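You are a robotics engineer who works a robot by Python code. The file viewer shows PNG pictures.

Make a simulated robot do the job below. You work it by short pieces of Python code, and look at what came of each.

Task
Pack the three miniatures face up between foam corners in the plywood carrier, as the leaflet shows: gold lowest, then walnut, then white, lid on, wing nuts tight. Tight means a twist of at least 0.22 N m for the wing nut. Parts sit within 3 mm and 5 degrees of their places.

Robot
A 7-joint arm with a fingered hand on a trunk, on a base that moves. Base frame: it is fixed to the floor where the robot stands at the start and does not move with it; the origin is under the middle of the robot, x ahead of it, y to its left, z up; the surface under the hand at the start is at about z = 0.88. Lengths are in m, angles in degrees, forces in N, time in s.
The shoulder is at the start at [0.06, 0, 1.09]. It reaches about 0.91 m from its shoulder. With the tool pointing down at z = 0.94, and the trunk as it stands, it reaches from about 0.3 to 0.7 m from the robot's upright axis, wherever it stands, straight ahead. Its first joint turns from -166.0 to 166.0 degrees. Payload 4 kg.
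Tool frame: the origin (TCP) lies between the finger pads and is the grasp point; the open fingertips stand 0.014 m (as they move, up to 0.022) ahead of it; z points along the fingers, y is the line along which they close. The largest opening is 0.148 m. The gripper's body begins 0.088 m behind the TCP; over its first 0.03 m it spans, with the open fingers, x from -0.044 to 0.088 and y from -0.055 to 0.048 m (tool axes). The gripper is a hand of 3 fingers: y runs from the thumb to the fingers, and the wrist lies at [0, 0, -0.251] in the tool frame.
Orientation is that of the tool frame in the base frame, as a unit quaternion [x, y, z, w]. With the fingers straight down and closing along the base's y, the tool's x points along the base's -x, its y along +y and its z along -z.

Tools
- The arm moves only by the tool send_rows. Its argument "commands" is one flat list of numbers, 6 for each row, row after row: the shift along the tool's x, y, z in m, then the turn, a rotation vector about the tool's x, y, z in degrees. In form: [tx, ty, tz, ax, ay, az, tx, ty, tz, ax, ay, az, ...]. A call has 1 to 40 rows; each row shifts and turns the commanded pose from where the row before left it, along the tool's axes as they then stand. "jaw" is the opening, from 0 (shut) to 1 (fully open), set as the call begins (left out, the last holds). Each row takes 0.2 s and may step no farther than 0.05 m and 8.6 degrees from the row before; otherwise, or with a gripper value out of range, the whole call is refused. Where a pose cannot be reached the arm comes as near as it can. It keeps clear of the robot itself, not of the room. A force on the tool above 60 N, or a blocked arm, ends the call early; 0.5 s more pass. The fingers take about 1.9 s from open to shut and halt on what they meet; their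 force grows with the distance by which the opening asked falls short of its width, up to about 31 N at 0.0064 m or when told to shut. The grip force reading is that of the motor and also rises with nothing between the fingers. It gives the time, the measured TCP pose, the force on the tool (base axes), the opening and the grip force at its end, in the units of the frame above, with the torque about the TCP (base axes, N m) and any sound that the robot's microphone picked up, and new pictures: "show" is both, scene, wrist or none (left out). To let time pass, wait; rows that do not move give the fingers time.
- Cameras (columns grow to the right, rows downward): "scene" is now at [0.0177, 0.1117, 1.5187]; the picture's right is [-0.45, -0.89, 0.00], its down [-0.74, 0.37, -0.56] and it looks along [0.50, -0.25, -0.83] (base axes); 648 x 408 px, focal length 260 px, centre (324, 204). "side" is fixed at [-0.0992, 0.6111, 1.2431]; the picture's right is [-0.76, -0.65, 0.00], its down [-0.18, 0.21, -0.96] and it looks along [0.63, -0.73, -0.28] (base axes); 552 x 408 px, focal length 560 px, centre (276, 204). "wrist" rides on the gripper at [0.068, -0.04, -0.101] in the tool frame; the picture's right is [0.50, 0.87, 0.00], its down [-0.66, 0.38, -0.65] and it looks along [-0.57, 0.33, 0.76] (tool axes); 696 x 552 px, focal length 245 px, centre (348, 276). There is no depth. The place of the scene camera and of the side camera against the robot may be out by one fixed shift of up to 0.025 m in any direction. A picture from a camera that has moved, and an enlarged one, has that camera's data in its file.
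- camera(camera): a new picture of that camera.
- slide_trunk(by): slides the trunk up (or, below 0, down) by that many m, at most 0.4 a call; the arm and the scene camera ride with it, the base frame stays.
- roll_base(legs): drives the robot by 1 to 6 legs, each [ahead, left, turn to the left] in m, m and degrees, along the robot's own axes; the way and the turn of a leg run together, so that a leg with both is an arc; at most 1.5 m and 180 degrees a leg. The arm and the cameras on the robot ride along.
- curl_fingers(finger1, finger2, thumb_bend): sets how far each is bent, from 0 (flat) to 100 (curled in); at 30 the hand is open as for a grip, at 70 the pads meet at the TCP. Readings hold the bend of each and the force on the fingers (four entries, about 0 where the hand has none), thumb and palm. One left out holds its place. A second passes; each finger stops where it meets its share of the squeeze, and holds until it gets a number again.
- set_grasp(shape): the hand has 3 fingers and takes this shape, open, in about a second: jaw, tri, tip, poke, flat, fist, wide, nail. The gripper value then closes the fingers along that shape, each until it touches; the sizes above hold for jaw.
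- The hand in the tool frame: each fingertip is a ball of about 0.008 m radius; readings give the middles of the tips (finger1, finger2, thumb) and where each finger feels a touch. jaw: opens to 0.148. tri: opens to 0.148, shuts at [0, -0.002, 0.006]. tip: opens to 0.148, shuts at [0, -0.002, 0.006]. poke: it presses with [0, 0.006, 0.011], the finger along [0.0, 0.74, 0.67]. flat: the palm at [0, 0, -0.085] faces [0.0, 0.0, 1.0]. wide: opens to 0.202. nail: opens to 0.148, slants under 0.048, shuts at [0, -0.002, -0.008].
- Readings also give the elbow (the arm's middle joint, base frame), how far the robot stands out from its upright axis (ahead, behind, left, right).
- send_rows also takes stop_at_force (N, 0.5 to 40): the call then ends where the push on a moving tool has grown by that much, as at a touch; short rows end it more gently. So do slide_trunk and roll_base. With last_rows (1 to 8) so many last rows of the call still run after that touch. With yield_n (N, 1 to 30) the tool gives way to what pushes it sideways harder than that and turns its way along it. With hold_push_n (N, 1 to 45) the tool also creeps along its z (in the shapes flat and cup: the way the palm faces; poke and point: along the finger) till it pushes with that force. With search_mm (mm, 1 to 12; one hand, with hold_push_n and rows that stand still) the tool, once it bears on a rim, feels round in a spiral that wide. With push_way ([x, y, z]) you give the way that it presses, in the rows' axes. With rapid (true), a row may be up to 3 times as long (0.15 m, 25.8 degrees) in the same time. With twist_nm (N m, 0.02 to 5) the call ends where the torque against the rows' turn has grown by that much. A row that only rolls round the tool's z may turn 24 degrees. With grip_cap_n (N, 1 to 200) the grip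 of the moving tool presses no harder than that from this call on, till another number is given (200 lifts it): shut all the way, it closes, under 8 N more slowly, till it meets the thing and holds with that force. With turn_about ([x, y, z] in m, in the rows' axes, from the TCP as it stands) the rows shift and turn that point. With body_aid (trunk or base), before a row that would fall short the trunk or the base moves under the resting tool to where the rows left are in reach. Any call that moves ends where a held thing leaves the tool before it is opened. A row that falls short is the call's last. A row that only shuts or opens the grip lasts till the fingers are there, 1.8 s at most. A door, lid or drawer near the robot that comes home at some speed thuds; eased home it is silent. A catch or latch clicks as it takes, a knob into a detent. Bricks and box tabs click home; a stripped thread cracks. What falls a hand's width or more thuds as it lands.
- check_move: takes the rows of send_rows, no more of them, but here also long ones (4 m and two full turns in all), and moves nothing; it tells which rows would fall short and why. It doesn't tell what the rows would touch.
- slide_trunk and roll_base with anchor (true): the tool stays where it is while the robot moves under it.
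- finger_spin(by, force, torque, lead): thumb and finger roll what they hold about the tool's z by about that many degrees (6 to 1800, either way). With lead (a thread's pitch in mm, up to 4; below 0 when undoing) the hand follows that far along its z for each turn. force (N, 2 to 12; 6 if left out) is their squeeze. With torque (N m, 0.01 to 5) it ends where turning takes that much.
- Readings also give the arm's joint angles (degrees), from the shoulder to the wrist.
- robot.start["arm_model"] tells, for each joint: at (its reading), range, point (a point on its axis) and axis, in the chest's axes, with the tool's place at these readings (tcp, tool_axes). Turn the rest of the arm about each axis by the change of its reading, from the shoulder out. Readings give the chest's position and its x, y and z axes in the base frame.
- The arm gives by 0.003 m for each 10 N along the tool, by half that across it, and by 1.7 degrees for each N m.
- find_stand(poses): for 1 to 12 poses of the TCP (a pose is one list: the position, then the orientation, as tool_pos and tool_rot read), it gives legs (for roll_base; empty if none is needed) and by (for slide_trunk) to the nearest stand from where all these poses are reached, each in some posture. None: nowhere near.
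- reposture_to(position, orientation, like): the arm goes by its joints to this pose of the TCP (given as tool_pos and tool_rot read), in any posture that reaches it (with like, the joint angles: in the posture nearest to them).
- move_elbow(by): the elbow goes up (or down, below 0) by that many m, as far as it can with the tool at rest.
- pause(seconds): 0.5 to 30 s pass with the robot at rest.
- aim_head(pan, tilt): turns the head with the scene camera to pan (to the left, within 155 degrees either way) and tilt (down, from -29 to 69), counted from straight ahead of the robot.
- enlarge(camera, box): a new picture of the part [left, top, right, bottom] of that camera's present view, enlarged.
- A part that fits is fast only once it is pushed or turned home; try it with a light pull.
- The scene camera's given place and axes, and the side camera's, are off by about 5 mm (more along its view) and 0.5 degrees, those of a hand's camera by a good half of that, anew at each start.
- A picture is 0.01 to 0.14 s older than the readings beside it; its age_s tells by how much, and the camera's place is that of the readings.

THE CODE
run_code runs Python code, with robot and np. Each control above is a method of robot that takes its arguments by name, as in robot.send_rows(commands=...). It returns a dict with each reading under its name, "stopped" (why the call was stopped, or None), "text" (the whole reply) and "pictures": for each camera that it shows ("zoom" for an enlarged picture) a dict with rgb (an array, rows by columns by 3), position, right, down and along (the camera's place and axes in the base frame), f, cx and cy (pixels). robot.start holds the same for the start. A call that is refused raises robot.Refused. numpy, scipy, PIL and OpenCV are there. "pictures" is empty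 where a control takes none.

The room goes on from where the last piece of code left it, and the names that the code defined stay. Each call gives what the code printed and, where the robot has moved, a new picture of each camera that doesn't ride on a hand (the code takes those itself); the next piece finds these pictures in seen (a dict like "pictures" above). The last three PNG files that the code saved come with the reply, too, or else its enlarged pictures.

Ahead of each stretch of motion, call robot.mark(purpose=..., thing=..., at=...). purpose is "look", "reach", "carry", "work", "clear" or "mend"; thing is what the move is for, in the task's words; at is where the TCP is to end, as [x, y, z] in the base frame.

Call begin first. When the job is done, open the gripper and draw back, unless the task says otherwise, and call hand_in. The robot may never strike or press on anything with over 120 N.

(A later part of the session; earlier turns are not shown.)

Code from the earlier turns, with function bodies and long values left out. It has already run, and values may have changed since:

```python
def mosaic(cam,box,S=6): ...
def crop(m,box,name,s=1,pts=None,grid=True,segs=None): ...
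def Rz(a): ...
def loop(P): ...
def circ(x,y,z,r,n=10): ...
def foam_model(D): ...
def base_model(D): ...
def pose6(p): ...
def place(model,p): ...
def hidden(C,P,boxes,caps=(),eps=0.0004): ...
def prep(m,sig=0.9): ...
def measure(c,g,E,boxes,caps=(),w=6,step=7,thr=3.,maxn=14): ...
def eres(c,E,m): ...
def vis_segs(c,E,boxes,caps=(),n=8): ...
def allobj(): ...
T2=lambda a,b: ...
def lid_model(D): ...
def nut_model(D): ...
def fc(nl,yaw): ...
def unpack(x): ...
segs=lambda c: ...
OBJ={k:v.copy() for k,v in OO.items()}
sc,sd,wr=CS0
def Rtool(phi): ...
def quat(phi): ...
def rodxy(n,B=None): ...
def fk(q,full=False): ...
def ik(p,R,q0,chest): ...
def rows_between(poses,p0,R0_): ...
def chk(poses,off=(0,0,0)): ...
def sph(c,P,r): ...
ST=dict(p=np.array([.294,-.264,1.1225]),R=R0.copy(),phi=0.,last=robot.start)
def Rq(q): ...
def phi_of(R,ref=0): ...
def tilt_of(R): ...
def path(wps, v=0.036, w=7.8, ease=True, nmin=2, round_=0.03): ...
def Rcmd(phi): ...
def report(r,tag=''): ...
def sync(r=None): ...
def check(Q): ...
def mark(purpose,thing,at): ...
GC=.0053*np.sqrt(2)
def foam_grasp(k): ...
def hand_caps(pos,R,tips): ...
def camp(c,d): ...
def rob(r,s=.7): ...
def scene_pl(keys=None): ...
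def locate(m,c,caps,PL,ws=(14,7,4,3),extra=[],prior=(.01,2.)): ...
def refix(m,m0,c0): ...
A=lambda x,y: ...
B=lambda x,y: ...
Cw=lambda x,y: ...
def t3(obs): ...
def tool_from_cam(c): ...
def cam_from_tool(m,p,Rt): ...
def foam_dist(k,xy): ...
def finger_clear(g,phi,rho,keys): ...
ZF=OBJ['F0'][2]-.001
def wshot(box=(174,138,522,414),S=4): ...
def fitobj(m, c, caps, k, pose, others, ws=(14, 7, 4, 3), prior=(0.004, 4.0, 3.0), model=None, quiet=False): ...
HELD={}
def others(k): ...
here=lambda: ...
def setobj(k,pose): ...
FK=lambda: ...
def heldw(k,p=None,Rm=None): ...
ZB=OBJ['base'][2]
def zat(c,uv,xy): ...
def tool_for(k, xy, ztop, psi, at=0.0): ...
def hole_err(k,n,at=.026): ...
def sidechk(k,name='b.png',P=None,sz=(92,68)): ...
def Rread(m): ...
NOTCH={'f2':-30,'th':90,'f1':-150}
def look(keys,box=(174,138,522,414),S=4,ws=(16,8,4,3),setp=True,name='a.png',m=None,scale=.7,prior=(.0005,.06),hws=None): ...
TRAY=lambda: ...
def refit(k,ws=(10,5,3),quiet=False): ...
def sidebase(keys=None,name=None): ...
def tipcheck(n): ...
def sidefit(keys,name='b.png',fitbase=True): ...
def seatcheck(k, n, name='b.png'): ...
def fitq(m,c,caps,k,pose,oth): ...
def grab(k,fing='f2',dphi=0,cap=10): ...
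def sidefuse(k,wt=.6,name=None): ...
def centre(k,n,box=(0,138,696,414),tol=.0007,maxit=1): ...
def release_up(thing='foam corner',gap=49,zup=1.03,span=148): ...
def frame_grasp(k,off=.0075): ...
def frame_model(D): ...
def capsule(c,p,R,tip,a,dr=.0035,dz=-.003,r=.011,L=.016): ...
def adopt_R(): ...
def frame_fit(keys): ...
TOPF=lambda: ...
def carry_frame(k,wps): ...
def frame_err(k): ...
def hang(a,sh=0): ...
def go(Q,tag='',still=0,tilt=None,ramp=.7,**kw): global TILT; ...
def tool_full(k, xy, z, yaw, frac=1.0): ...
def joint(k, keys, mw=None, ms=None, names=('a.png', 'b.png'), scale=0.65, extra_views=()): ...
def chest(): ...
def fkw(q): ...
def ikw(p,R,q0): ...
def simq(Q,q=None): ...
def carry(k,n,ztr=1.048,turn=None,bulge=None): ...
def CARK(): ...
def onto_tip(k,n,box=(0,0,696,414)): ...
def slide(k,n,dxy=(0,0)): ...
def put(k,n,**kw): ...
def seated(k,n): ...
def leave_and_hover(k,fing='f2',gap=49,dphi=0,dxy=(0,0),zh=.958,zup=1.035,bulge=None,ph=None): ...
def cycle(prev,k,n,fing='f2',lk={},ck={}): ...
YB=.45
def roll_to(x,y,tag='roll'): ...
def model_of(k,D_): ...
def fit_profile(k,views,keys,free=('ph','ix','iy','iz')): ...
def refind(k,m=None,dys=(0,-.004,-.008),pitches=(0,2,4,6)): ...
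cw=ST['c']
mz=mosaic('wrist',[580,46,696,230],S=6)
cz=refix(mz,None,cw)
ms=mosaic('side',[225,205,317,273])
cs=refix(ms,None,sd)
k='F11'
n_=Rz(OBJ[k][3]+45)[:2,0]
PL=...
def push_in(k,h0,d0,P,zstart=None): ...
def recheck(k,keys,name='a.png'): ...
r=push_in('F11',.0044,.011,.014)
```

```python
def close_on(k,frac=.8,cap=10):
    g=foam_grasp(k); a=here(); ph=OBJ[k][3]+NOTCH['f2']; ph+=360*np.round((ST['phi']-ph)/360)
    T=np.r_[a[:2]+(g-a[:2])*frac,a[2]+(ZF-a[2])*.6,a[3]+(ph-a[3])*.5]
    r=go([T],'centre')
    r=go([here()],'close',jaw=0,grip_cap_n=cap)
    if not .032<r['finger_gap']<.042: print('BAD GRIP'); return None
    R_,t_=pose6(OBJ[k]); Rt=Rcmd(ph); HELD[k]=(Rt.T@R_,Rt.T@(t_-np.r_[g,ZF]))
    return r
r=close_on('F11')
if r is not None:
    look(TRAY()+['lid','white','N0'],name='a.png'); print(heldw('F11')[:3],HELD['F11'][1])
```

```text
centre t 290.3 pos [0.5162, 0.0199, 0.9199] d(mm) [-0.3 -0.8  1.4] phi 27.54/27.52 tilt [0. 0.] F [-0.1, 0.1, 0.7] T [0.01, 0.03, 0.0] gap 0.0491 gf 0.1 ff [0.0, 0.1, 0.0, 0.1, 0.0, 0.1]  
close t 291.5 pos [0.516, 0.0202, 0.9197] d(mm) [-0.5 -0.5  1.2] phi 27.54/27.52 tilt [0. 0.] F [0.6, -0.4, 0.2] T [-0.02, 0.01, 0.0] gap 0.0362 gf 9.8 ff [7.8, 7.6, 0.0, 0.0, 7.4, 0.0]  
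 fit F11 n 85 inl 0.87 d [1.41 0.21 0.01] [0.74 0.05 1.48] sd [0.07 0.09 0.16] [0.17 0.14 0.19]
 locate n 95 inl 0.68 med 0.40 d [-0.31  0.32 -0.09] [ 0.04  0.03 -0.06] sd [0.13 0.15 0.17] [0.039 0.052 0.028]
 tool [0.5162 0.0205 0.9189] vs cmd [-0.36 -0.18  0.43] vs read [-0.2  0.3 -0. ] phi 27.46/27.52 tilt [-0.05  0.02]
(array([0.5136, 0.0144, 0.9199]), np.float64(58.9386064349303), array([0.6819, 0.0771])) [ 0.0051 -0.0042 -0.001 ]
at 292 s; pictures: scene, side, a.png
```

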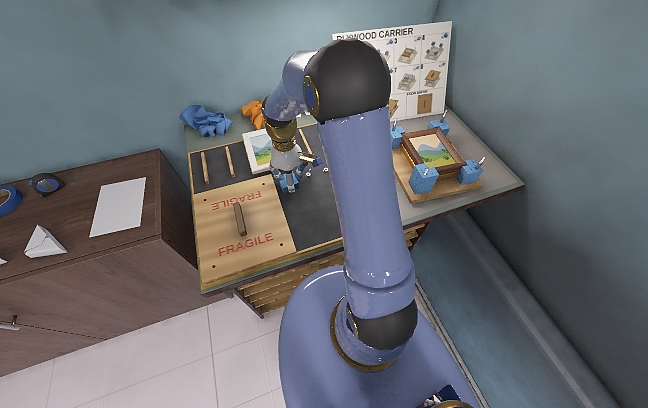

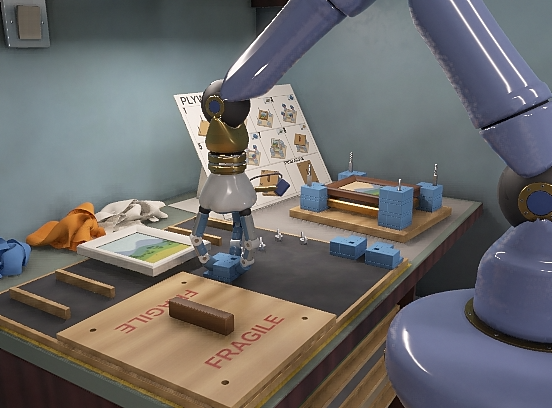

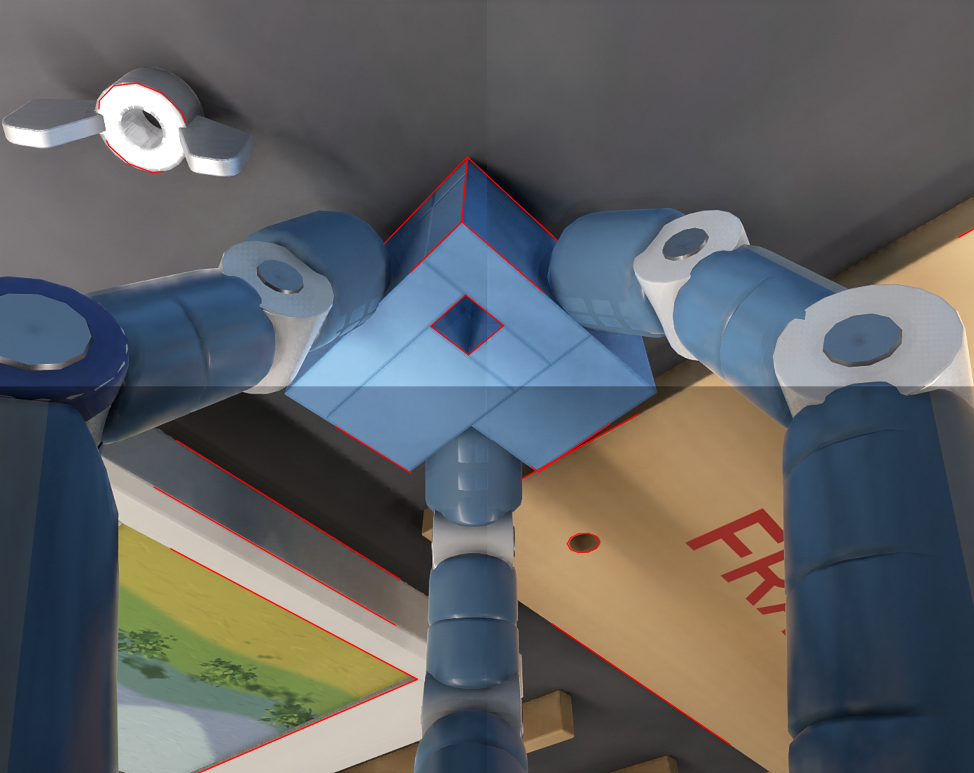

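```python
T=tool_for('F11',rodxy('nr'),ZB+.1332,OBJ['base'][3]+45+YB,.026); p=ST['p']
Q=path([[p[0],p[1],.965,ST['phi']],[.465,-.262,1.048,(ST['phi']+T[3])/2],[T[0],T[1],1.05,T[3]],T,[T[0],T[1],.978,T[3]]])
sq=simq(Q); print(T,sq,check(Q))
if abs(sq[0][6])<169 and sq[1]<.5:
    ok=put('F11','nr'); print('placed',ok)
    if ok: seatcheck('F11','nr')
    else: sidechk('F11')
```

```text
[ 0.4257 -0.5216  1.0325 16.2654] (array([  61.,   41.,   -9.,   72.,    7.,   68., -162.]), 0.0) every row is in reach
20 every row is in reach (array([  61.,   38.,  -10.,   66.,    6.,   76., -162.]), 0.0)
carry t 296.2 pos [0.4297, -0.5223, 1.0307] d(mm) [ 4.  -0.7 -1.8] phi 16.44/16.27 tilt [0.21 0.15] F [0.6, -0.3, 0.2] T [0.0, 0.01, 0.03] gap 0.0371 gf 7.1 ff [5.4, 7.4, 0.0, 0.0, 5.0, 0.0]  
[61.8, 39.1, -8.0, 65.2, 5.1, 76.2, -160.7]
 fit F11 n 86 inl 0.97 d [0.49 0.36 0.13] [-0.73  0.61 -0.02] sd [0.08 0.07 0.14] [0.14 0.15 0.13]
 locate n 392 inl 0.70 med 0.60 d [ 1.28 -0.44 -0.19] [ 0.   -0.2   0.17] sd [0.1  0.09 0.17] [0.034 0.018 0.014]
 tool [ 0.4304 -0.5229  1.0305] vs cmd [ 4.7  -1.38 -2.  ] vs read [ 1.  -0.1 -0.2] phi 16.68/16.27 tilt [0.1  0.17]
 fit F11 n 73 inl 0.71 d [ 0.2  -0.14 -0.1 ] [ 0.32  0.12 -0.9 ] sd [0.48 0.88 0.23] [0.3  0.32 0.47]
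 hole err mm [ 4.89 -1.31] yaw err 0.90 tilt [0.1 0.7] top over base 131.3
onto tip t 297.9 pos [0.4257, -0.5193, 1.0032] d(mm) [ 0.2  2.4 -0.5] phi 16.44/15.82 tilt [0.21 0.15] F [0.6, 0.4, -0.2] T [0.0, 0.02, -0.03] gap 0.037 gf 7.0 ff [4.7, 7.7, 0.0, 0.0, 5.8, 0.0]  
 fit F11 n 86 inl 0.92 d [ 0.17 -0.22  0.04] [ 0.18  0.08 -0.74] sd [0.09 0.08 0.16] [0.14 0.16 0.12]
 locate n 406 inl 0.71 med 0.53 d [ 0.01 -0.19  0.31] [ 0.03 -0.14 -0.11] sd [0.07 0.08 0.16] [0.032 0.014 0.011]
 tool [ 0.4254 -0.5201  1.0034] vs cmd [-0.13  1.54 -0.29] vs read [-0.2  0.1  0.3] phi 16.37/15.82 tilt [0.16 0.29]
 fit F11 n 70 inl 0.69 d [-0.18 -0.26 -0.14] [ 0.28 -0.05 -0.9 ] sd [0.47 0.88 0.24] [0.28 0.31 0.45]
 hole err mm [-0.04  1.42] yaw err -0.15 tilt [0.36 0.9 ] top over base 104.2
centre t 298.4 pos [0.4238, -0.5212, 1.0041] d(mm) [-1.6  0.3  1.5] phi 16.44/16.42 tilt [0.21 0.15] F [-0.1, 0.2, -0.8] T [-0.01, 0.0, 0.01] gap 0.037 gf 7.0 ff [4.6, 7.7, 0.1, 0.1, 5.8, 0.0]  
 fit F11 n 87 inl 0.93 d [-0.02  0.01  0.02] [-0.02 -0.04  0.01] sd [0.09 0.08 0.16] [0.14 0.16 0.12]
 locate n 411 inl 0.64 med 0.62 d [ 0.75  0.45 -0.68] [-0.08 -0.09 -0.07] sd [0.08 0.08 0.17] [0.033 0.015 0.012]
 tool [ 0.4241 -0.5209  1.0035] vs cmd [-1.26  0.63  0.91] vs read [ 0.5  0.5 -0.8] phi 16.37/16.42 tilt [0.16 0.23]
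 fit F11 n 69 inl 0.71 d [-0.02 -0.23 -0.  ] [ 0.28 -0.01 -0.85] sd [0.47 0.88 0.24] [0.28 0.31 0.45]
 hole err mm [-1.29  0.66] yaw err -0.15 tilt [0.34 0.8 ] top over base 104.4
slide t 300.7 pos [0.4253, -0.5221, 0.9782] d(mm) [-0.1 -0.6  0.6] phi 17.14/17.02 tilt [0.21 0.15] F [-0.4, 1.3, -0.8] T [0.01, 0.0, 0.01] gap 0.0349 gf 7.5 ff [4.7, 5.3, 0.0, 0.1, 4.3, 0.1]  
 short of seat by 0.6 mm
placed True
 fit F11 n 70 inl 0.90 d [-0.65  0.17  0.48] [-0.31 -0.53  1.18] sd [0.11 0.11 0.21] [0.19 0.17 0.15]
 locate n 230 inl 0.60 med 0.79 d [ 0.49  0.   -0.34] [-0.05 -0.06 -0.04] sd [0.09 0.11 0.18] [0.037 0.035 0.024]
 tool [ 0.4261 -0.5225  0.9778] vs cmd [ 0.78 -1.02  0.17] vs read [ 0.3  0.  -0.4] phi 17.16/17.02 tilt [0.09 0.31]
 hole err mm [ 0.35 -1.04] yaw err 1.83 tilt [-0.07  0.34] top over base 79.2
 fit F11 n 71 inl 0.86 d [ 0.08  0.05 -0.81] [-0.26 -0.41 -0.87] sd [0.46 0.87 0.27] [0.29 0.28 0.45]
 side: yaw err 0.95 top 78.3
at 301 s; pictures: scene, side, a.png, b.png
```

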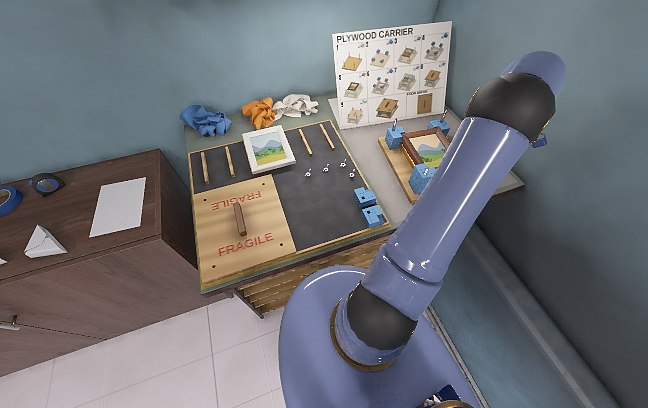

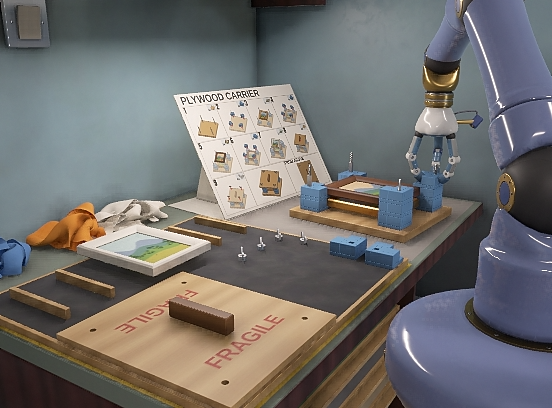

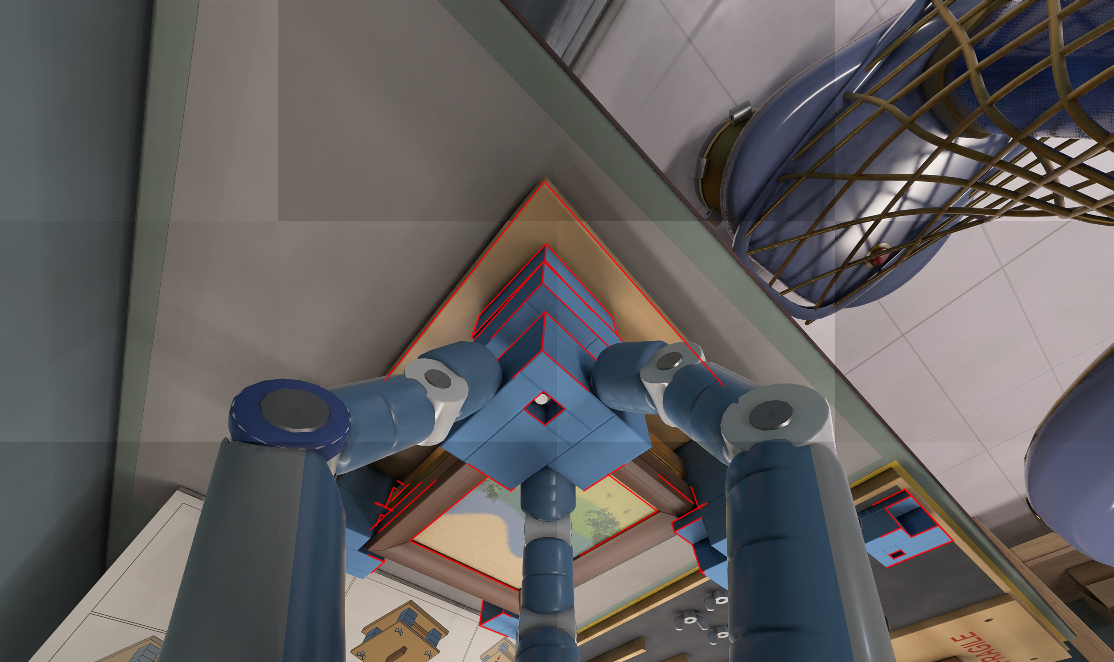

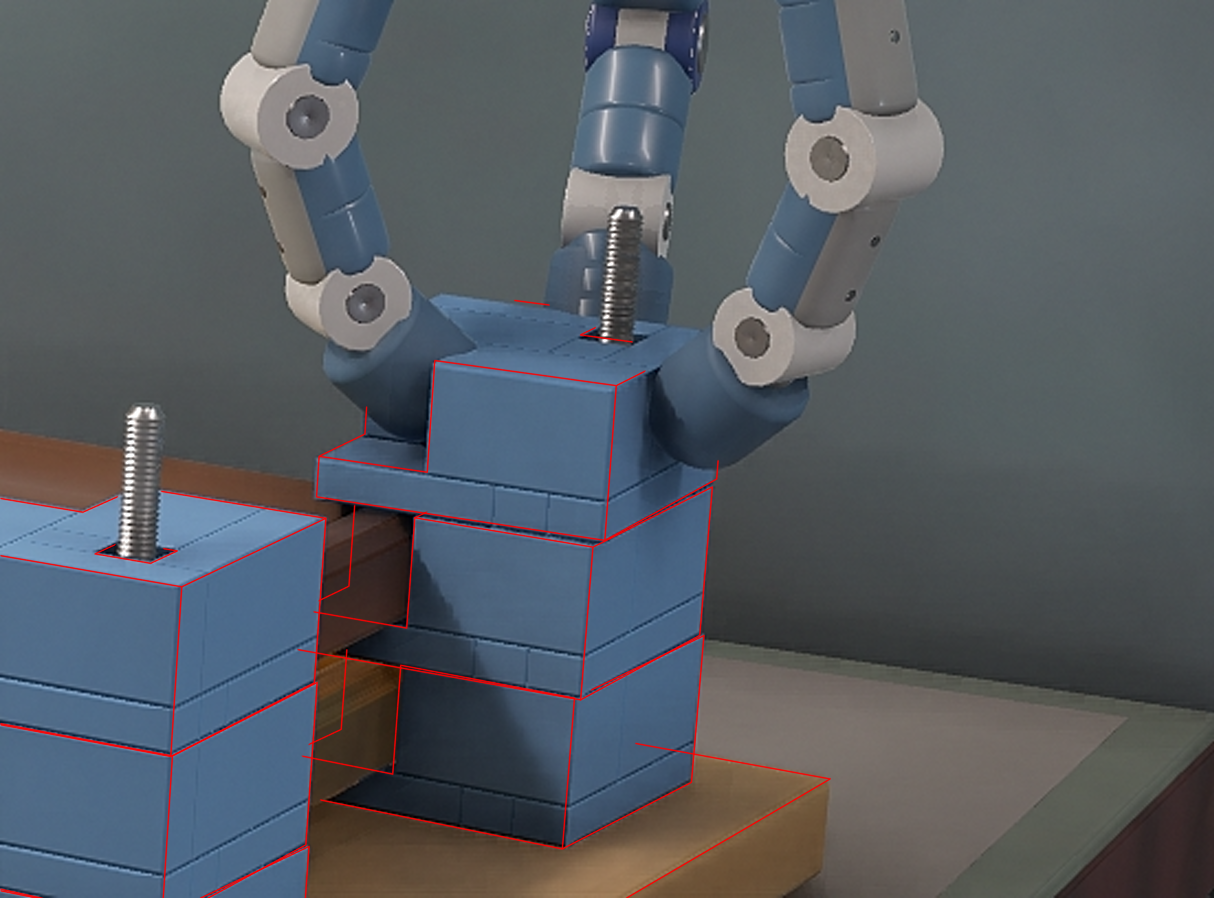

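```python
seated('F11','nr')
k='F7'; n_=Rz(OBJ[k][3]+45)[:2,0]
r=leave_and_hover(k,'f2',dxy=n_*.003,zh=.945,zup=1.035,bulge=.43)
if r is not None:
    print(r['joint angles'])
    sidefit(['F11'],name='c.png')
    look(['F3','lid','N1','N2','N3']+CARK(),box=(0,0,696,414),name=None); refit(k,ws=(16,8,4,3)); print(fitq(ST['m'],ST['c'],ST['caps'],k,pose6(OBJ[k]),others(k)))
    refit('F3',ws=(8,4,3)); print(OBJ[k],OBJ['F3'])
    PL=scene_pl(TRAY()+['lid','N0','N1','N2','N3']+CARK()); BX=sum([o[1] for o in PL.values()],[])
    crop(ST['m'],[0,0,9999,9999],'a.png',.45,segs=sum([vis_segs(ST['c'],o[0],BX,ST['caps']) for o in PL.values()],[]),grid=False)
    g=foam_grasp(k); th=g+.003*n_+.0343*Rz(OBJ[k][3]-120)[:2,0]; print('thumb to faces',foam_dist('F7',th),foam_dist('F3',th))
```

```text
release t 303.2 pos [0.425, -0.5247, 1.0226] d(mm) [-0.4 -3.2 -0.4] phi 17.14/17.02 tilt [0.1  0.13] F [0.2, -0.6, 0.3] T [0.0, 0.03, -0.01] gap 0.0498 gf 0.0 ff [0.0, 0.0, 0.0, 0.0, 0.1, 0.0]  
14 every row is in reach (array([ 20.,  12., -12., 125.,   4.,  43., -42.]), 0.0)
hover t 306.6 pos [0.4179, -0.1818, 0.9467] d(mm) [-1.3 -0.8  1.7] phi -66.74/-67.09 tilt [-0.25  0.03] F [-0.2, -1.0, 1.3] T [0.01, 0.0, -0.03] gap 0.0498 gf 0.1 ff [0.0, 0.1, 0.0, 0.0, 0.0, 0.0]  
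[20.2, 12.3, -11.8, 125.1, 3.5, 42.8, -42.7]
 fit base n 28 inl 0.86 d [-0.29 -0.35 -0.26] [-0.44  0.17 -0.39] sd [0.63 0.71 0.46] [0.17 0.12 0.26]
 fit F11 n 119 inl 0.92 d [ 0.37  0.11 -0.07] [-0.28  0.05  1.02] sd [0.22 0.44 0.13] [0.16 0.17 0.22]
   F11 nr off [0.4 0.1] top 78.3 yaw 1.0
 locate n 301 inl 0.87 med 0.24 d [-0.51 -0.53 -0.01] [-0.18 -0.04 -0.06] sd [0.07 0.06 0.07] [0.02  0.026 0.021]
 tool [ 0.4179 -0.1826  0.9452] vs cmd [-1.27 -1.61  0.21] vs read [-0.7 -0.3 -0.2] phi -66.70/-67.09 tilt [0.01 0.02]
 fit F7 n 141 inl 0.91 d [-0.02  0.01  0.06] [-0.05 -0.01  0.07] sd [0.06 0.06 0.14] [0.08 0.07 0.08]
(141, 0.8652482269503546)
 fit F3 n 187 inl 0.97 d [-0.    0.01 -0.01] [-0.06 -0.03 -0.  ] sd [0.02 0.03 0.07] [0.06 0.07 0.05]
[  0.4102  -0.1769   0.9189 -37.0126] [   0.3602   -0.1775    0.9189 -127.5824]
thumb to faces 0.010831258390865134 0.011002477801568973
at 307 s; pictures: scene, side, c.png, a.png
```

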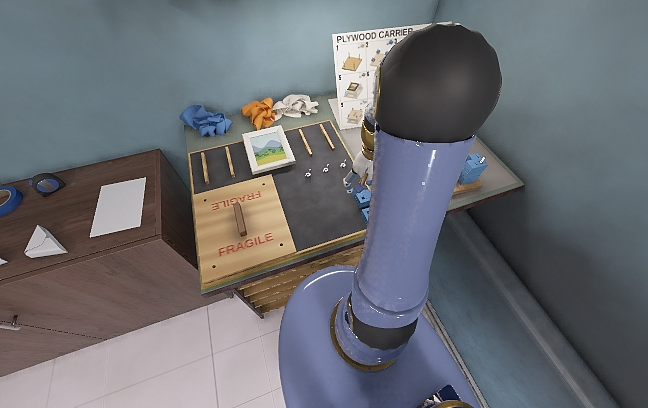

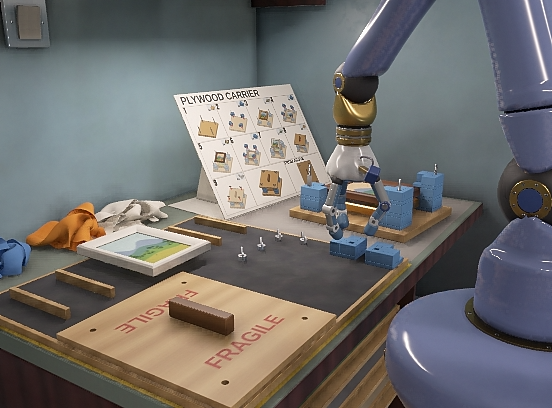

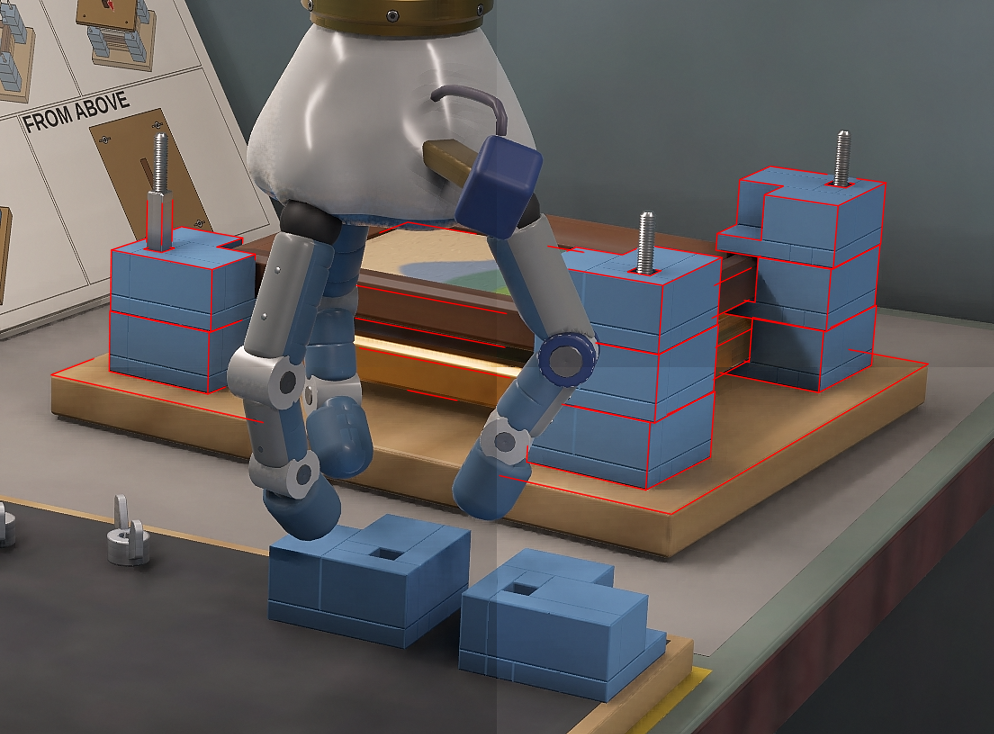

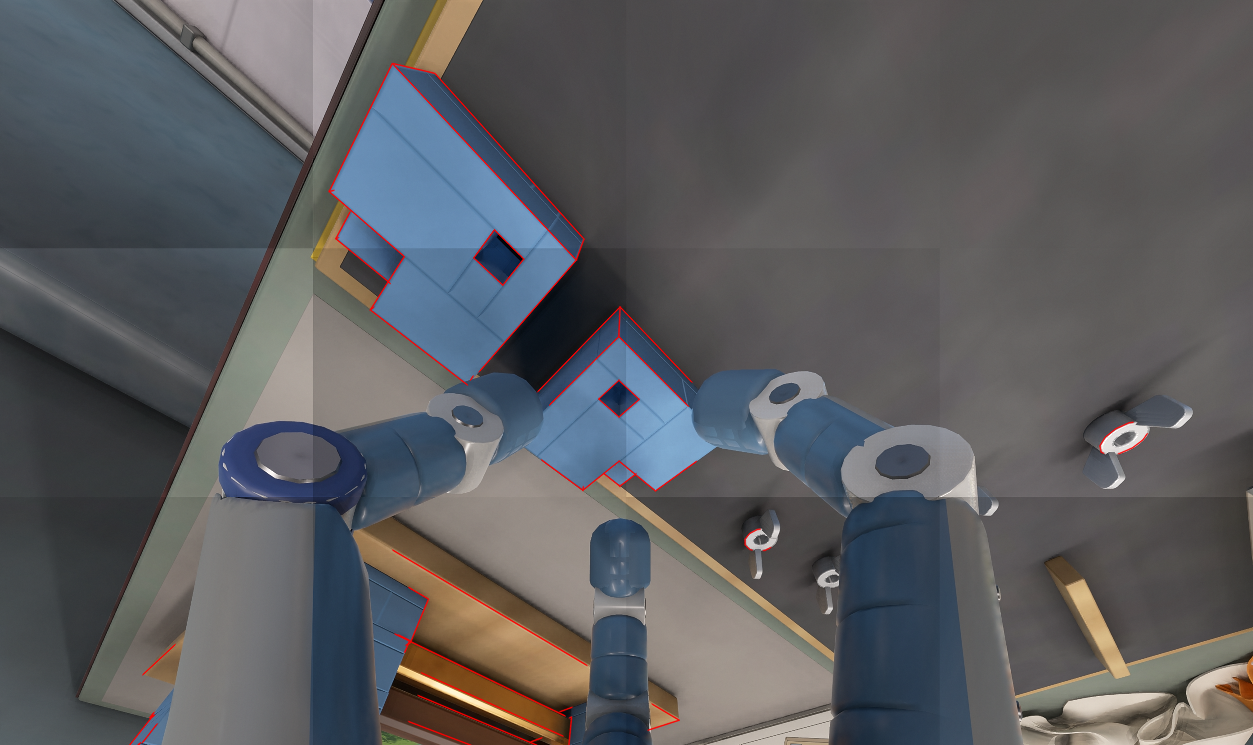

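```python
r=push_in('F7',.006,.01085,.016)
OBJ['F7'][:2]-=.0012*n_
recheck('F7',['F3','N2','N3']+CARK())
```

```text
push in t 308.9 pos [0.4355, -0.1786, 0.9168] d(mm) [ 0.2  0.1 -1.1] phi -66.74/-67.01 tilt [-0.03  0.16] F [0.5, 0.2, -0.4] T [-0.03, 0.01, 0.03] gap 0.0498 gf 0.0 ff [0.1, 0.0, 0.1, 0.0, 0.1, 0.0]  
 locate n 337 inl 0.69 med 0.45 d [ 0.13 -0.11  0.87] [-0.11 -0.06 -0.07] sd [0.05 0.04 0.05] [0.016 0.021 0.016]
 tool [ 0.4353 -0.1781  0.9177] vs cmd [-0.02  0.65 -0.2 ] vs read [0.1 0.1 0.7] phi -66.64/-67.01 tilt [0.02 0.05]
F7 (135, 0.9185185185185185, array([  0.4252,  -0.1751,   0.9189, -34.1036])) hand off grasp centre [3.9 1.3] yaw -2.9
at 309 s; pictures: scene, side, a.png
```

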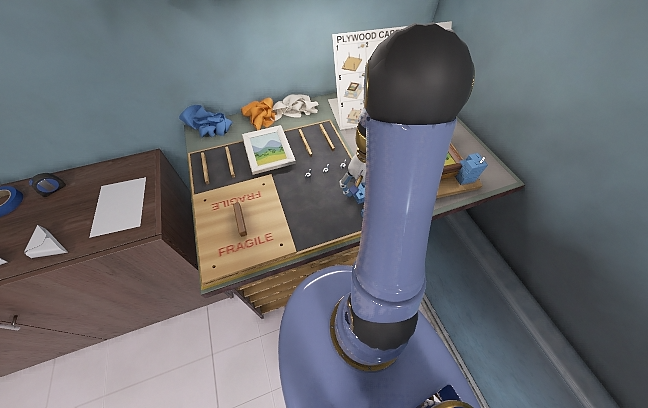

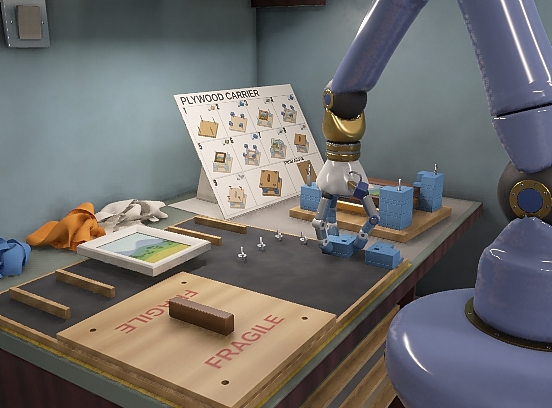

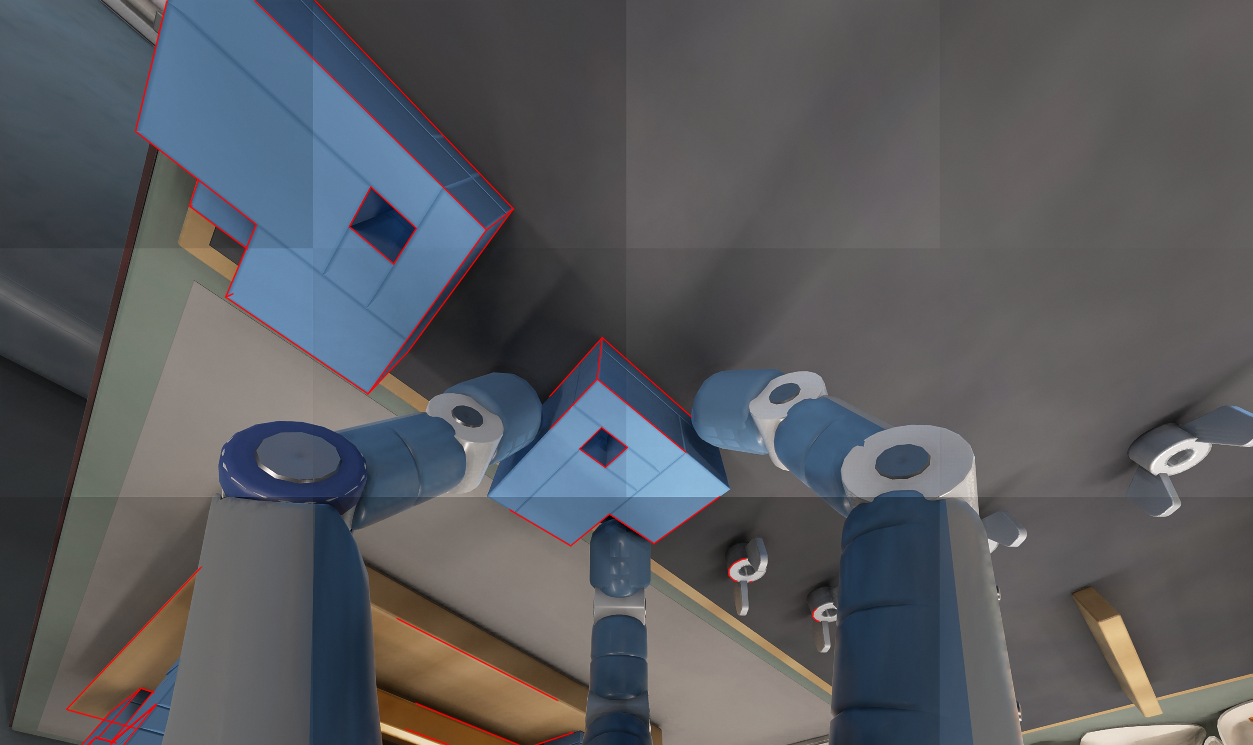

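```python
r=close_on('F7')
if r is not None:
    look(TRAY()+['N2','N3']+CARK(),name=None); print(heldw('F7')[:3],HELD['F7'][1])
    ok=put('F7','fl',ztr=1.044); print('placed',ok)
    if ok: seatcheck('F7','fl')
    else: sidechk('F7')
```

```text
centre t 309.4 pos [0.4332, -0.1783, 0.9188] d(mm) [1.  0.8 1. ] phi -65.35/-65.56 tilt [-0.06 -0.1 ] F [0.4, -0.1, -0.3] T [-0.01, -0.06, -0.02] gap 0.0498 gf 0.2 ff [0.1, 0.0, 0.0, 0.1, 0.0, 0.0]  
close t 310.5 pos [0.4332, -0.1783, 0.9186] d(mm) [1.  0.8 0.8] phi -65.35/-65.56 tilt [-0.1   0.06] F [0.3, 0.5, 0.2] T [0.01, 0.02, 0.04] gap 0.0363 gf 9.5 ff [6.9, 7.2, 0.1, 0.0, 7.3, 0.0]  
 fit F7 n 84 inl 1.00 d [ 0.34 -0.78 -0.1 ] [-0.51 -0.3   1.19] sd [0.08 0.07 0.14] [0.14 0.14 0.13]
 locate n 94 inl 0.91 med 0.19 d [ 0.23 -0.45 -0.18] [-0.05 -0.05 -0.06] sd [0.08 0.1  0.15] [0.031 0.036 0.036]
 tool [ 0.4328 -0.1788  0.9183] vs cmd [0.58 0.25 0.55] vs read [ 0.2 -0.3 -0.3] phi -65.31/-65.56 tilt [-0.01  0.01]
(array([ 0.427 , -0.1753,  0.9192]), np.float64(-34.12296224371908), array([-0.5186, -0.2959])) [ 0.0056 -0.0038 -0.0009]
16 every row is in reach (array([ 30.,  52., -27.,  45.,  21.,  86.,  40.]), 0.0)
carry t 314.2 pos [0.627, -0.3471, 1.0305] d(mm) [ 0.2  0.5 -2.1] phi -163.79/-163.75 tilt [0.1  0.13] F [-0.8, -0.7, -0.1] T [0.01, -0.01, 0.01] gap 0.0362 gf 6.2 ff [5.4, 9.2, 0.0, 0.0, 5.8, 0.0]  
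[30.4, 52.5, -27.2, 44.3, 21.4, 86.9, 39.6]
 fit F7 n 88 inl 0.88 d [-0.48 -0.27  0.5 ] [ 0.22 -0.76 -1.02] sd [0.08 0.07 0.14] [0.13 0.15 0.14]
 locate n 506 inl 0.70 med 0.44 d [-0.46  0.08  0.69] [-0.05 -0.01 -0.02] sd [0.09 0.09 0.15] [0.031 0.017 0.01 ]
 tool [ 0.6269 -0.347   1.0308] vs cmd [ 0.07  0.52 -1.81] vs read [-0.4  0.1  0.6] phi -163.72/-163.75 tilt [0.2  0.04]
 fit F7 n 77 inl 0.70 d [ 0.02 -0.27  0.54] [-0.22 -1.02 -0.56] sd [0.57 0.77 0.26] [0.28 0.39 0.35]
 hole err mm [-0.06  0.41] yaw err -0.79 tilt [ 0.19 -0.17] top over base 131.9
onto tip t 315.8 pos [0.6284, -0.3479, 1.0051] d(mm) [ 1.3 -0.4  1.7] phi -162.28/-162.51 tilt [0.1  0.13] F [0.4, -0.1, 0.4] T [0.02, -0.04, 0.0] gap 0.0355 gf 6.8 ff [5.2, 9.1, 0.1, 0.1, 5.8, 0.1]  
 fit F7 n 87 inl 0.95 d [-0.28 -0.26 -0.64] [-0.38  0.33  0.29] sd [0.07 0.07 0.14] [0.14 0.14 0.14]
 locate n 454 inl 0.74 med 0.47 d [-0.52  0.51 -0.16] [-0.1   0.03 -0.06] sd [0.08 0.08 0.14] [0.03  0.016 0.008]
 tool [ 0.6275 -0.3472  1.0044] vs cmd [0.4  0.34 1.04] vs read [-0.5  0.7 -0.3] phi -162.39/-162.51 tilt [ 0.11 -0.03]
 fit F7 n 76 inl 0.82 d [0.4  0.09 0.57] [ 0.35 -0.67  0.4 ] sd [0.56 0.77 0.25] [0.23 0.32 0.31]
 hole err mm [ 0.32 -0.02] yaw err 0.83 tilt [-0.27  0.09] top over base 105.2
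slide t 318.1 pos [0.6273, -0.3481, 0.978] d(mm) [-0.1 -1.1 -0. ] phi -162.75/-162.90 tilt [0.11 0.02] F [0.3, 0.0, 0.7] T [0.01, 0.0, 0.0] gap 0.0355 gf 6.3 ff [5.0, 9.5, 0.0, 0.0, 5.8, 0.0]  
 short of seat by -0.0 mm
placed True
 fit F7 n 77 inl 0.88 d [0.85 0.47 0.68] [ 0.03 -0.41  1.26] sd [0.09 0.08 0.16] [0.15 0.17 0.14]
 locate n 242 inl 0.56 med 0.89 d [-1.1   0.02 -0.69] [-0.07  0.01 -0.1 ] sd [0.1 0.1 0.2] [0.041 0.033 0.026]
 tool [ 0.6266 -0.3472  0.9774] vs cmd [-0.87 -0.12 -0.58] vs read [-1.   0.1 -0.8] phi -162.87/-162.90 tilt [ 0.1  -0.06]
 hole err mm [0.19 0.35] yaw err 1.61 tilt [-0.25 -0.36] top over base 78.6
 fit F7 n 76 inl 0.91 d [-0.19 -0.18  0.06] [-0.26  0.06  0.5 ] sd [0.56 0.76 0.26] [0.2  0.27 0.33]
 side: yaw err 2.11 top 78.7
at 318 s; pictures: scene, side, a.png, b.png
```

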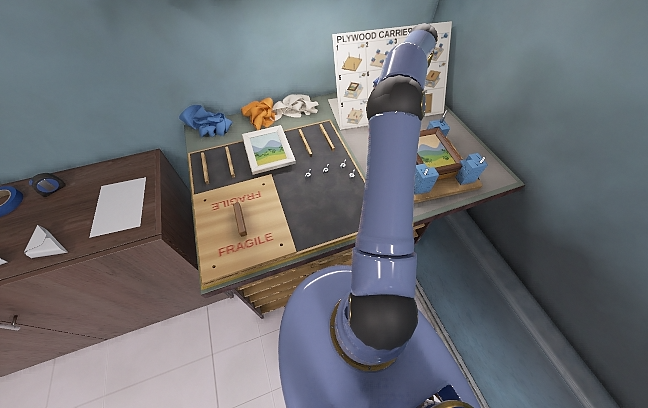

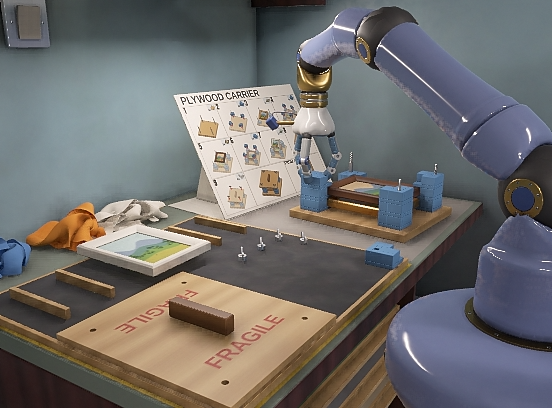

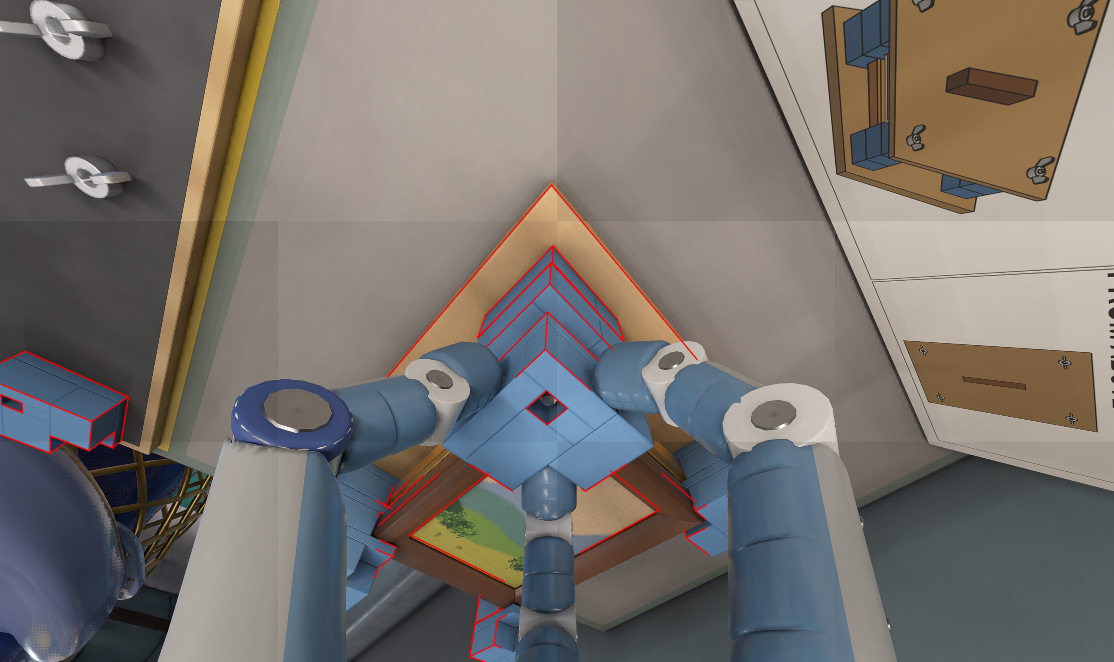

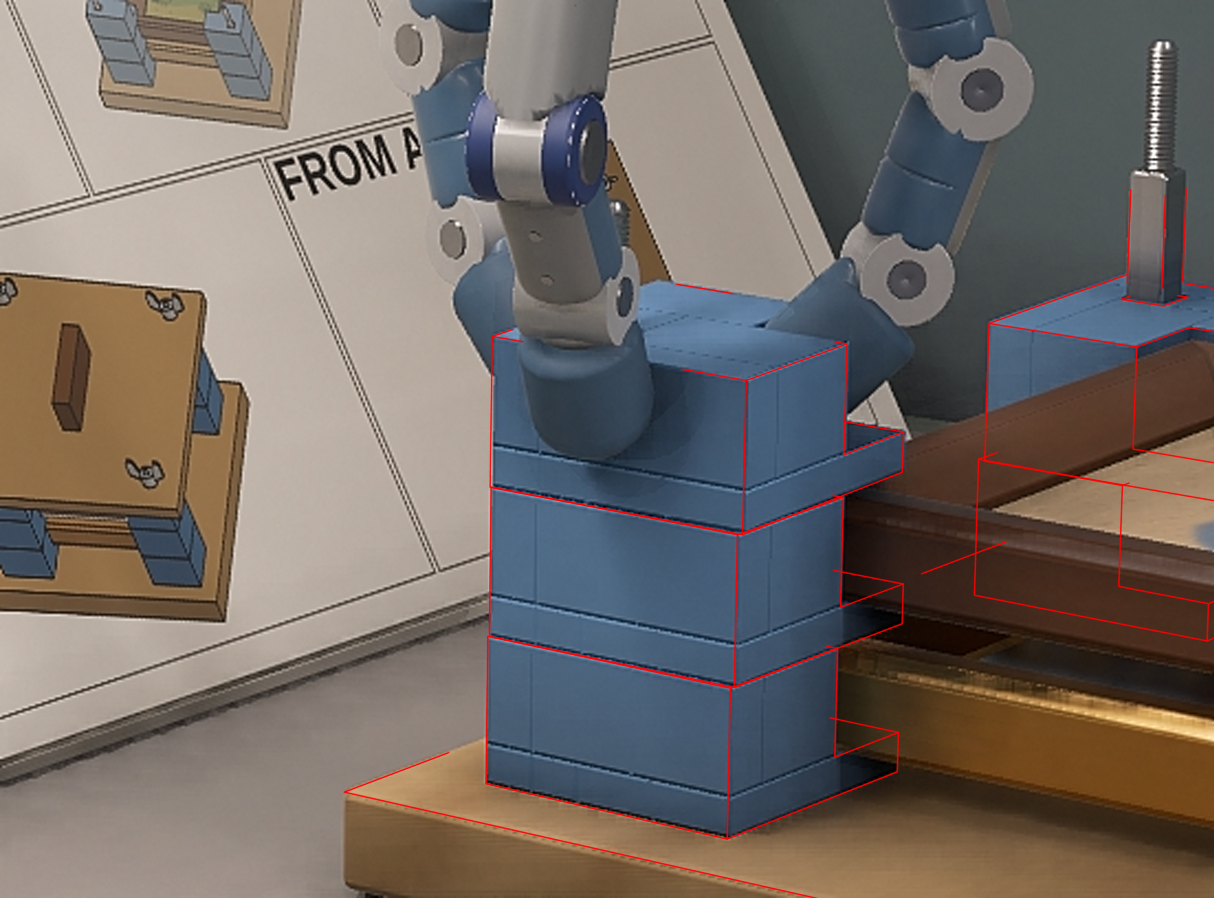

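```python
a=here(); hx=heldw('F7')[0][:2]; d=-1.8
T=np.r_[hx+Rz(d)[:2,:2]@(a[:2]-hx),a[2],a[3]+d]
r=go([T,T],'square'); seatcheck('F7','fl',name=None)
k='F3'; g=foam_grasp(k); ph=OBJ[k][3]+NOTCH['th']; p=ST['p']; ph0=ST['phi']
Qt=path([[p[0],p[1],1.023,ph0],[p[0]-.01,p[1]+.005,1.035,ph0],[.47,-.235,1.02,ph0+(ph-ph0)*.6],[*g,.975,ph],[*g,.955,ph],[*g,ZF,ph]],round_=.02)
print(ph,len(Qt),check(Qt),simq(Qt))
```

```text
square t 318.7 pos [0.6276, -0.3481, 0.9777] d(mm) [ 0.3 -1.2 -0.3] phi -164.26/-164.70 tilt [0.08 0.24] F [0.2, -0.3, 0.5] T [-0.06, 0.04, 0.0] gap 0.0359 gf 6.9 ff [4.8, 9.8, 0.0, 0.0, 6.2, 0.1]  
 fit F7 n 78 inl 0.83 d [-0.22 -0.43  0.14] [ 0.65  0.18 -1.13] sd [0.08 0.08 0.14] [0.17 0.15 0.15]
 locate n 244 inl 0.58 med 0.65 d [-0.77  0.28 -0.24] [ 0.   -0.02 -0.03] sd [0.11 0.1  0.19] [0.038 0.033 0.025]
 tool [ 0.6272 -0.3471  0.9771] vs cmd [-0.09 -0.17 -0.93] vs read [-0.7  0.2 -0.2] phi -164.35/-164.70 tilt [-0.   -0.07]
 hole err mm [0.64 0.11] yaw err -1.01 tilt [ 0.28 -0.17] top over base 78.4
 fit F7 n 77 inl 0.90 d [-0.12 -0.12  0.17] [-0.3   0.01  0.25] sd [0.56 0.76 0.26] [0.21 0.26 0.33]
 side: yaw err -0.76 top 78.6
-37.582357152131934 22 every row is in reach (array([ 25.,   8., -11., 138.,   3.,  34., -75.]), 0.0)
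at 325 s; pictures: scene, side, 1349_zoom.png, 1350_zoom.png, 1351_zoom.png
```

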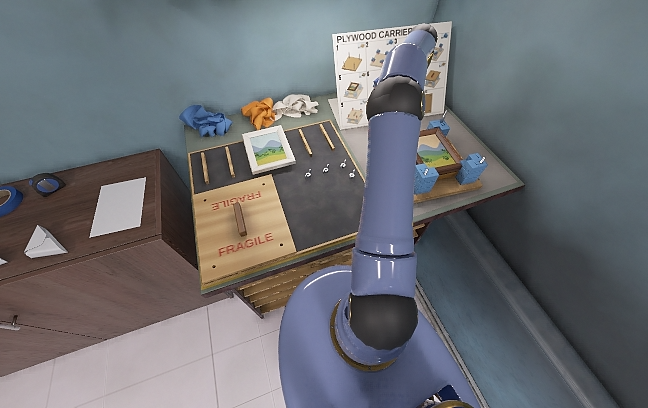

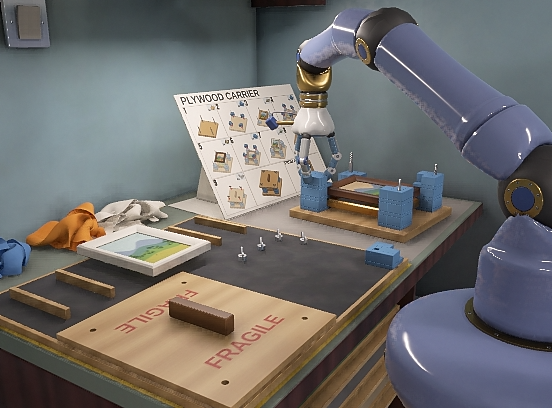

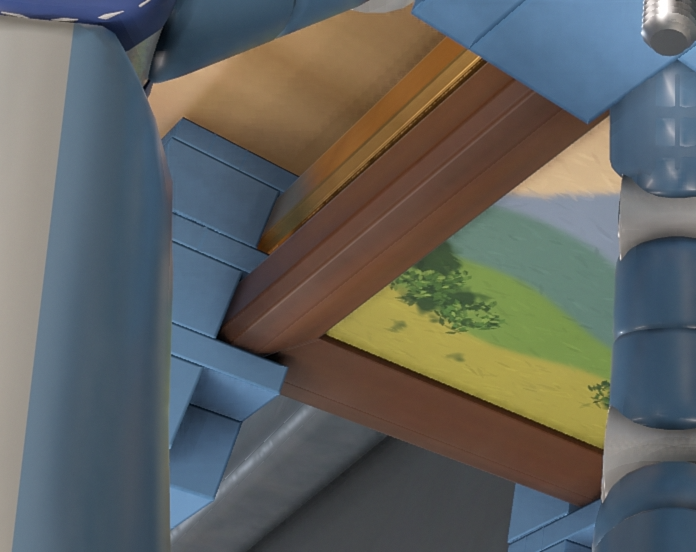

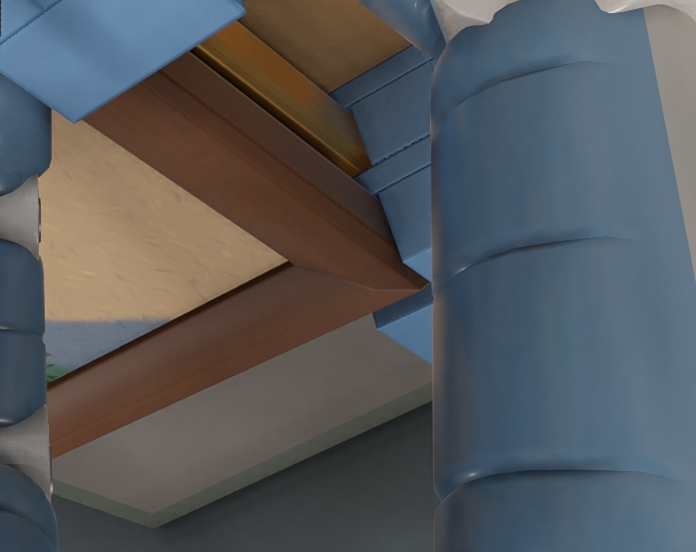

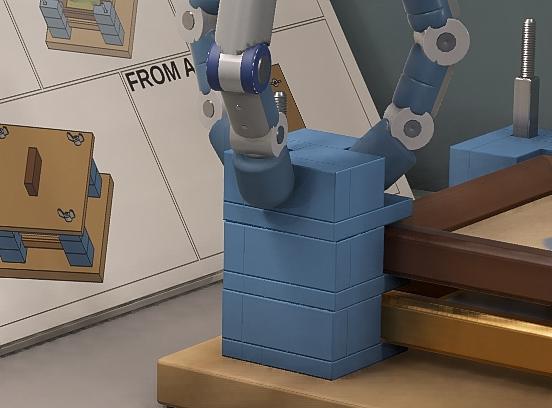

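```python
seated('F7','fl')
p=ST['p'].copy(); ph0=ST['phi']
mark('clear','foam corner',[p[0],p[1],1.023])
r=go([here()]*2+list(path([[p[0],p[1],1.023,ph0]],v=.035)),'release',jaw=49/148)
if not r['stopped']:
    mark('reach','foam corner',[*g,ZF])
    Q=path([[p[0]-.015,p[1]+.01,1.033,ph0],[.47,-.235,1.015,ph0+(ph-ph0)*.6],[*g,.972,ph],[*g,.955,ph]],round_=.03)
    c=check(Q); print(len(Q),c,simq(Q))
    if 'every row' in c:
        r=go(Q,'hover'); print(r['joint angles'])
        sidefit(['F7'],name='c.png')
        r=grab('F3','th')
        if r is not None: look(['lid','N1','N2','N3']+CARK(),name='a.png'); print(heldw('F3')[:3],HELD['F3'][1])
```

```text
release t 327.6 pos [0.6265, -0.3489, 1.0219] d(mm) [-0.8 -2.  -1.1] phi -164.37/-164.70 tilt [0.1  0.13] F [-0.6, -0.4, -0.6] T [0.0, 0.01, 0.03] gap 0.05 gf 0.0 ff [0.1, 0.0, 0.0, 0.1, 0.0, 0.0]  
19 every row is in reach (array([ 24.,   2., -11., 136.,   1.,  42., -73.]), 0.0)
hover t 331.9 pos [0.3546, -0.1847, 0.9542] d(mm) [-1.  -1.2 -0.8] phi -37.56/-37.58 tilt [0.15 0.07] F [0.7, -1.8, -0.4] T [0.03, -0.01, -0.01] gap 0.0501 gf 0.0 ff [0.0, 0.0, 0.1, 0.1, 0.0, 0.0]  
[22.7, 2.3, -12.7, 135.6, 0.9, 42.2, -73.6]
 fit base n 31 inl 0.94 d [ 0.16  0.25 -0.36] [-0.32  0.06 -0.21] sd [0.58 0.83 0.43] [0.16 0.15 0.14]
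 fit F7 n 116 inl 0.99 d [0.46 0.26 0.14] [-0.17 -0.15 -1.32] sd [0.29 0.39 0.14] [0.15 0.17 0.28]
   F7 fl off [0.5 0.3] top 78.5 yaw -1.3
 locate n 30 inl 0.73 med 0.45 d [0.1  0.01 1.15] [0.09 0.01 0.  ] sd [0.41 0.33 0.31] [0.049 0.048 0.055]
 tool [ 0.3542 -0.1856  0.9554] vs cmd [-1.45 -2.07  0.4 ] vs read [ 0.3 -0.   1.3] phi -37.50/-37.58 tilt [0.12 0.22]
 fit F3 n 185 inl 0.82 d [-0.04 -0.53  0.42] [-0.1   0.01 -0.13] sd [0.06 0.03 0.12] [0.07 0.09 0.07]
NOT CONFIRMED 186 0.6129032258064516
at 332 s; pictures: scene, side, c.png, a.png
```

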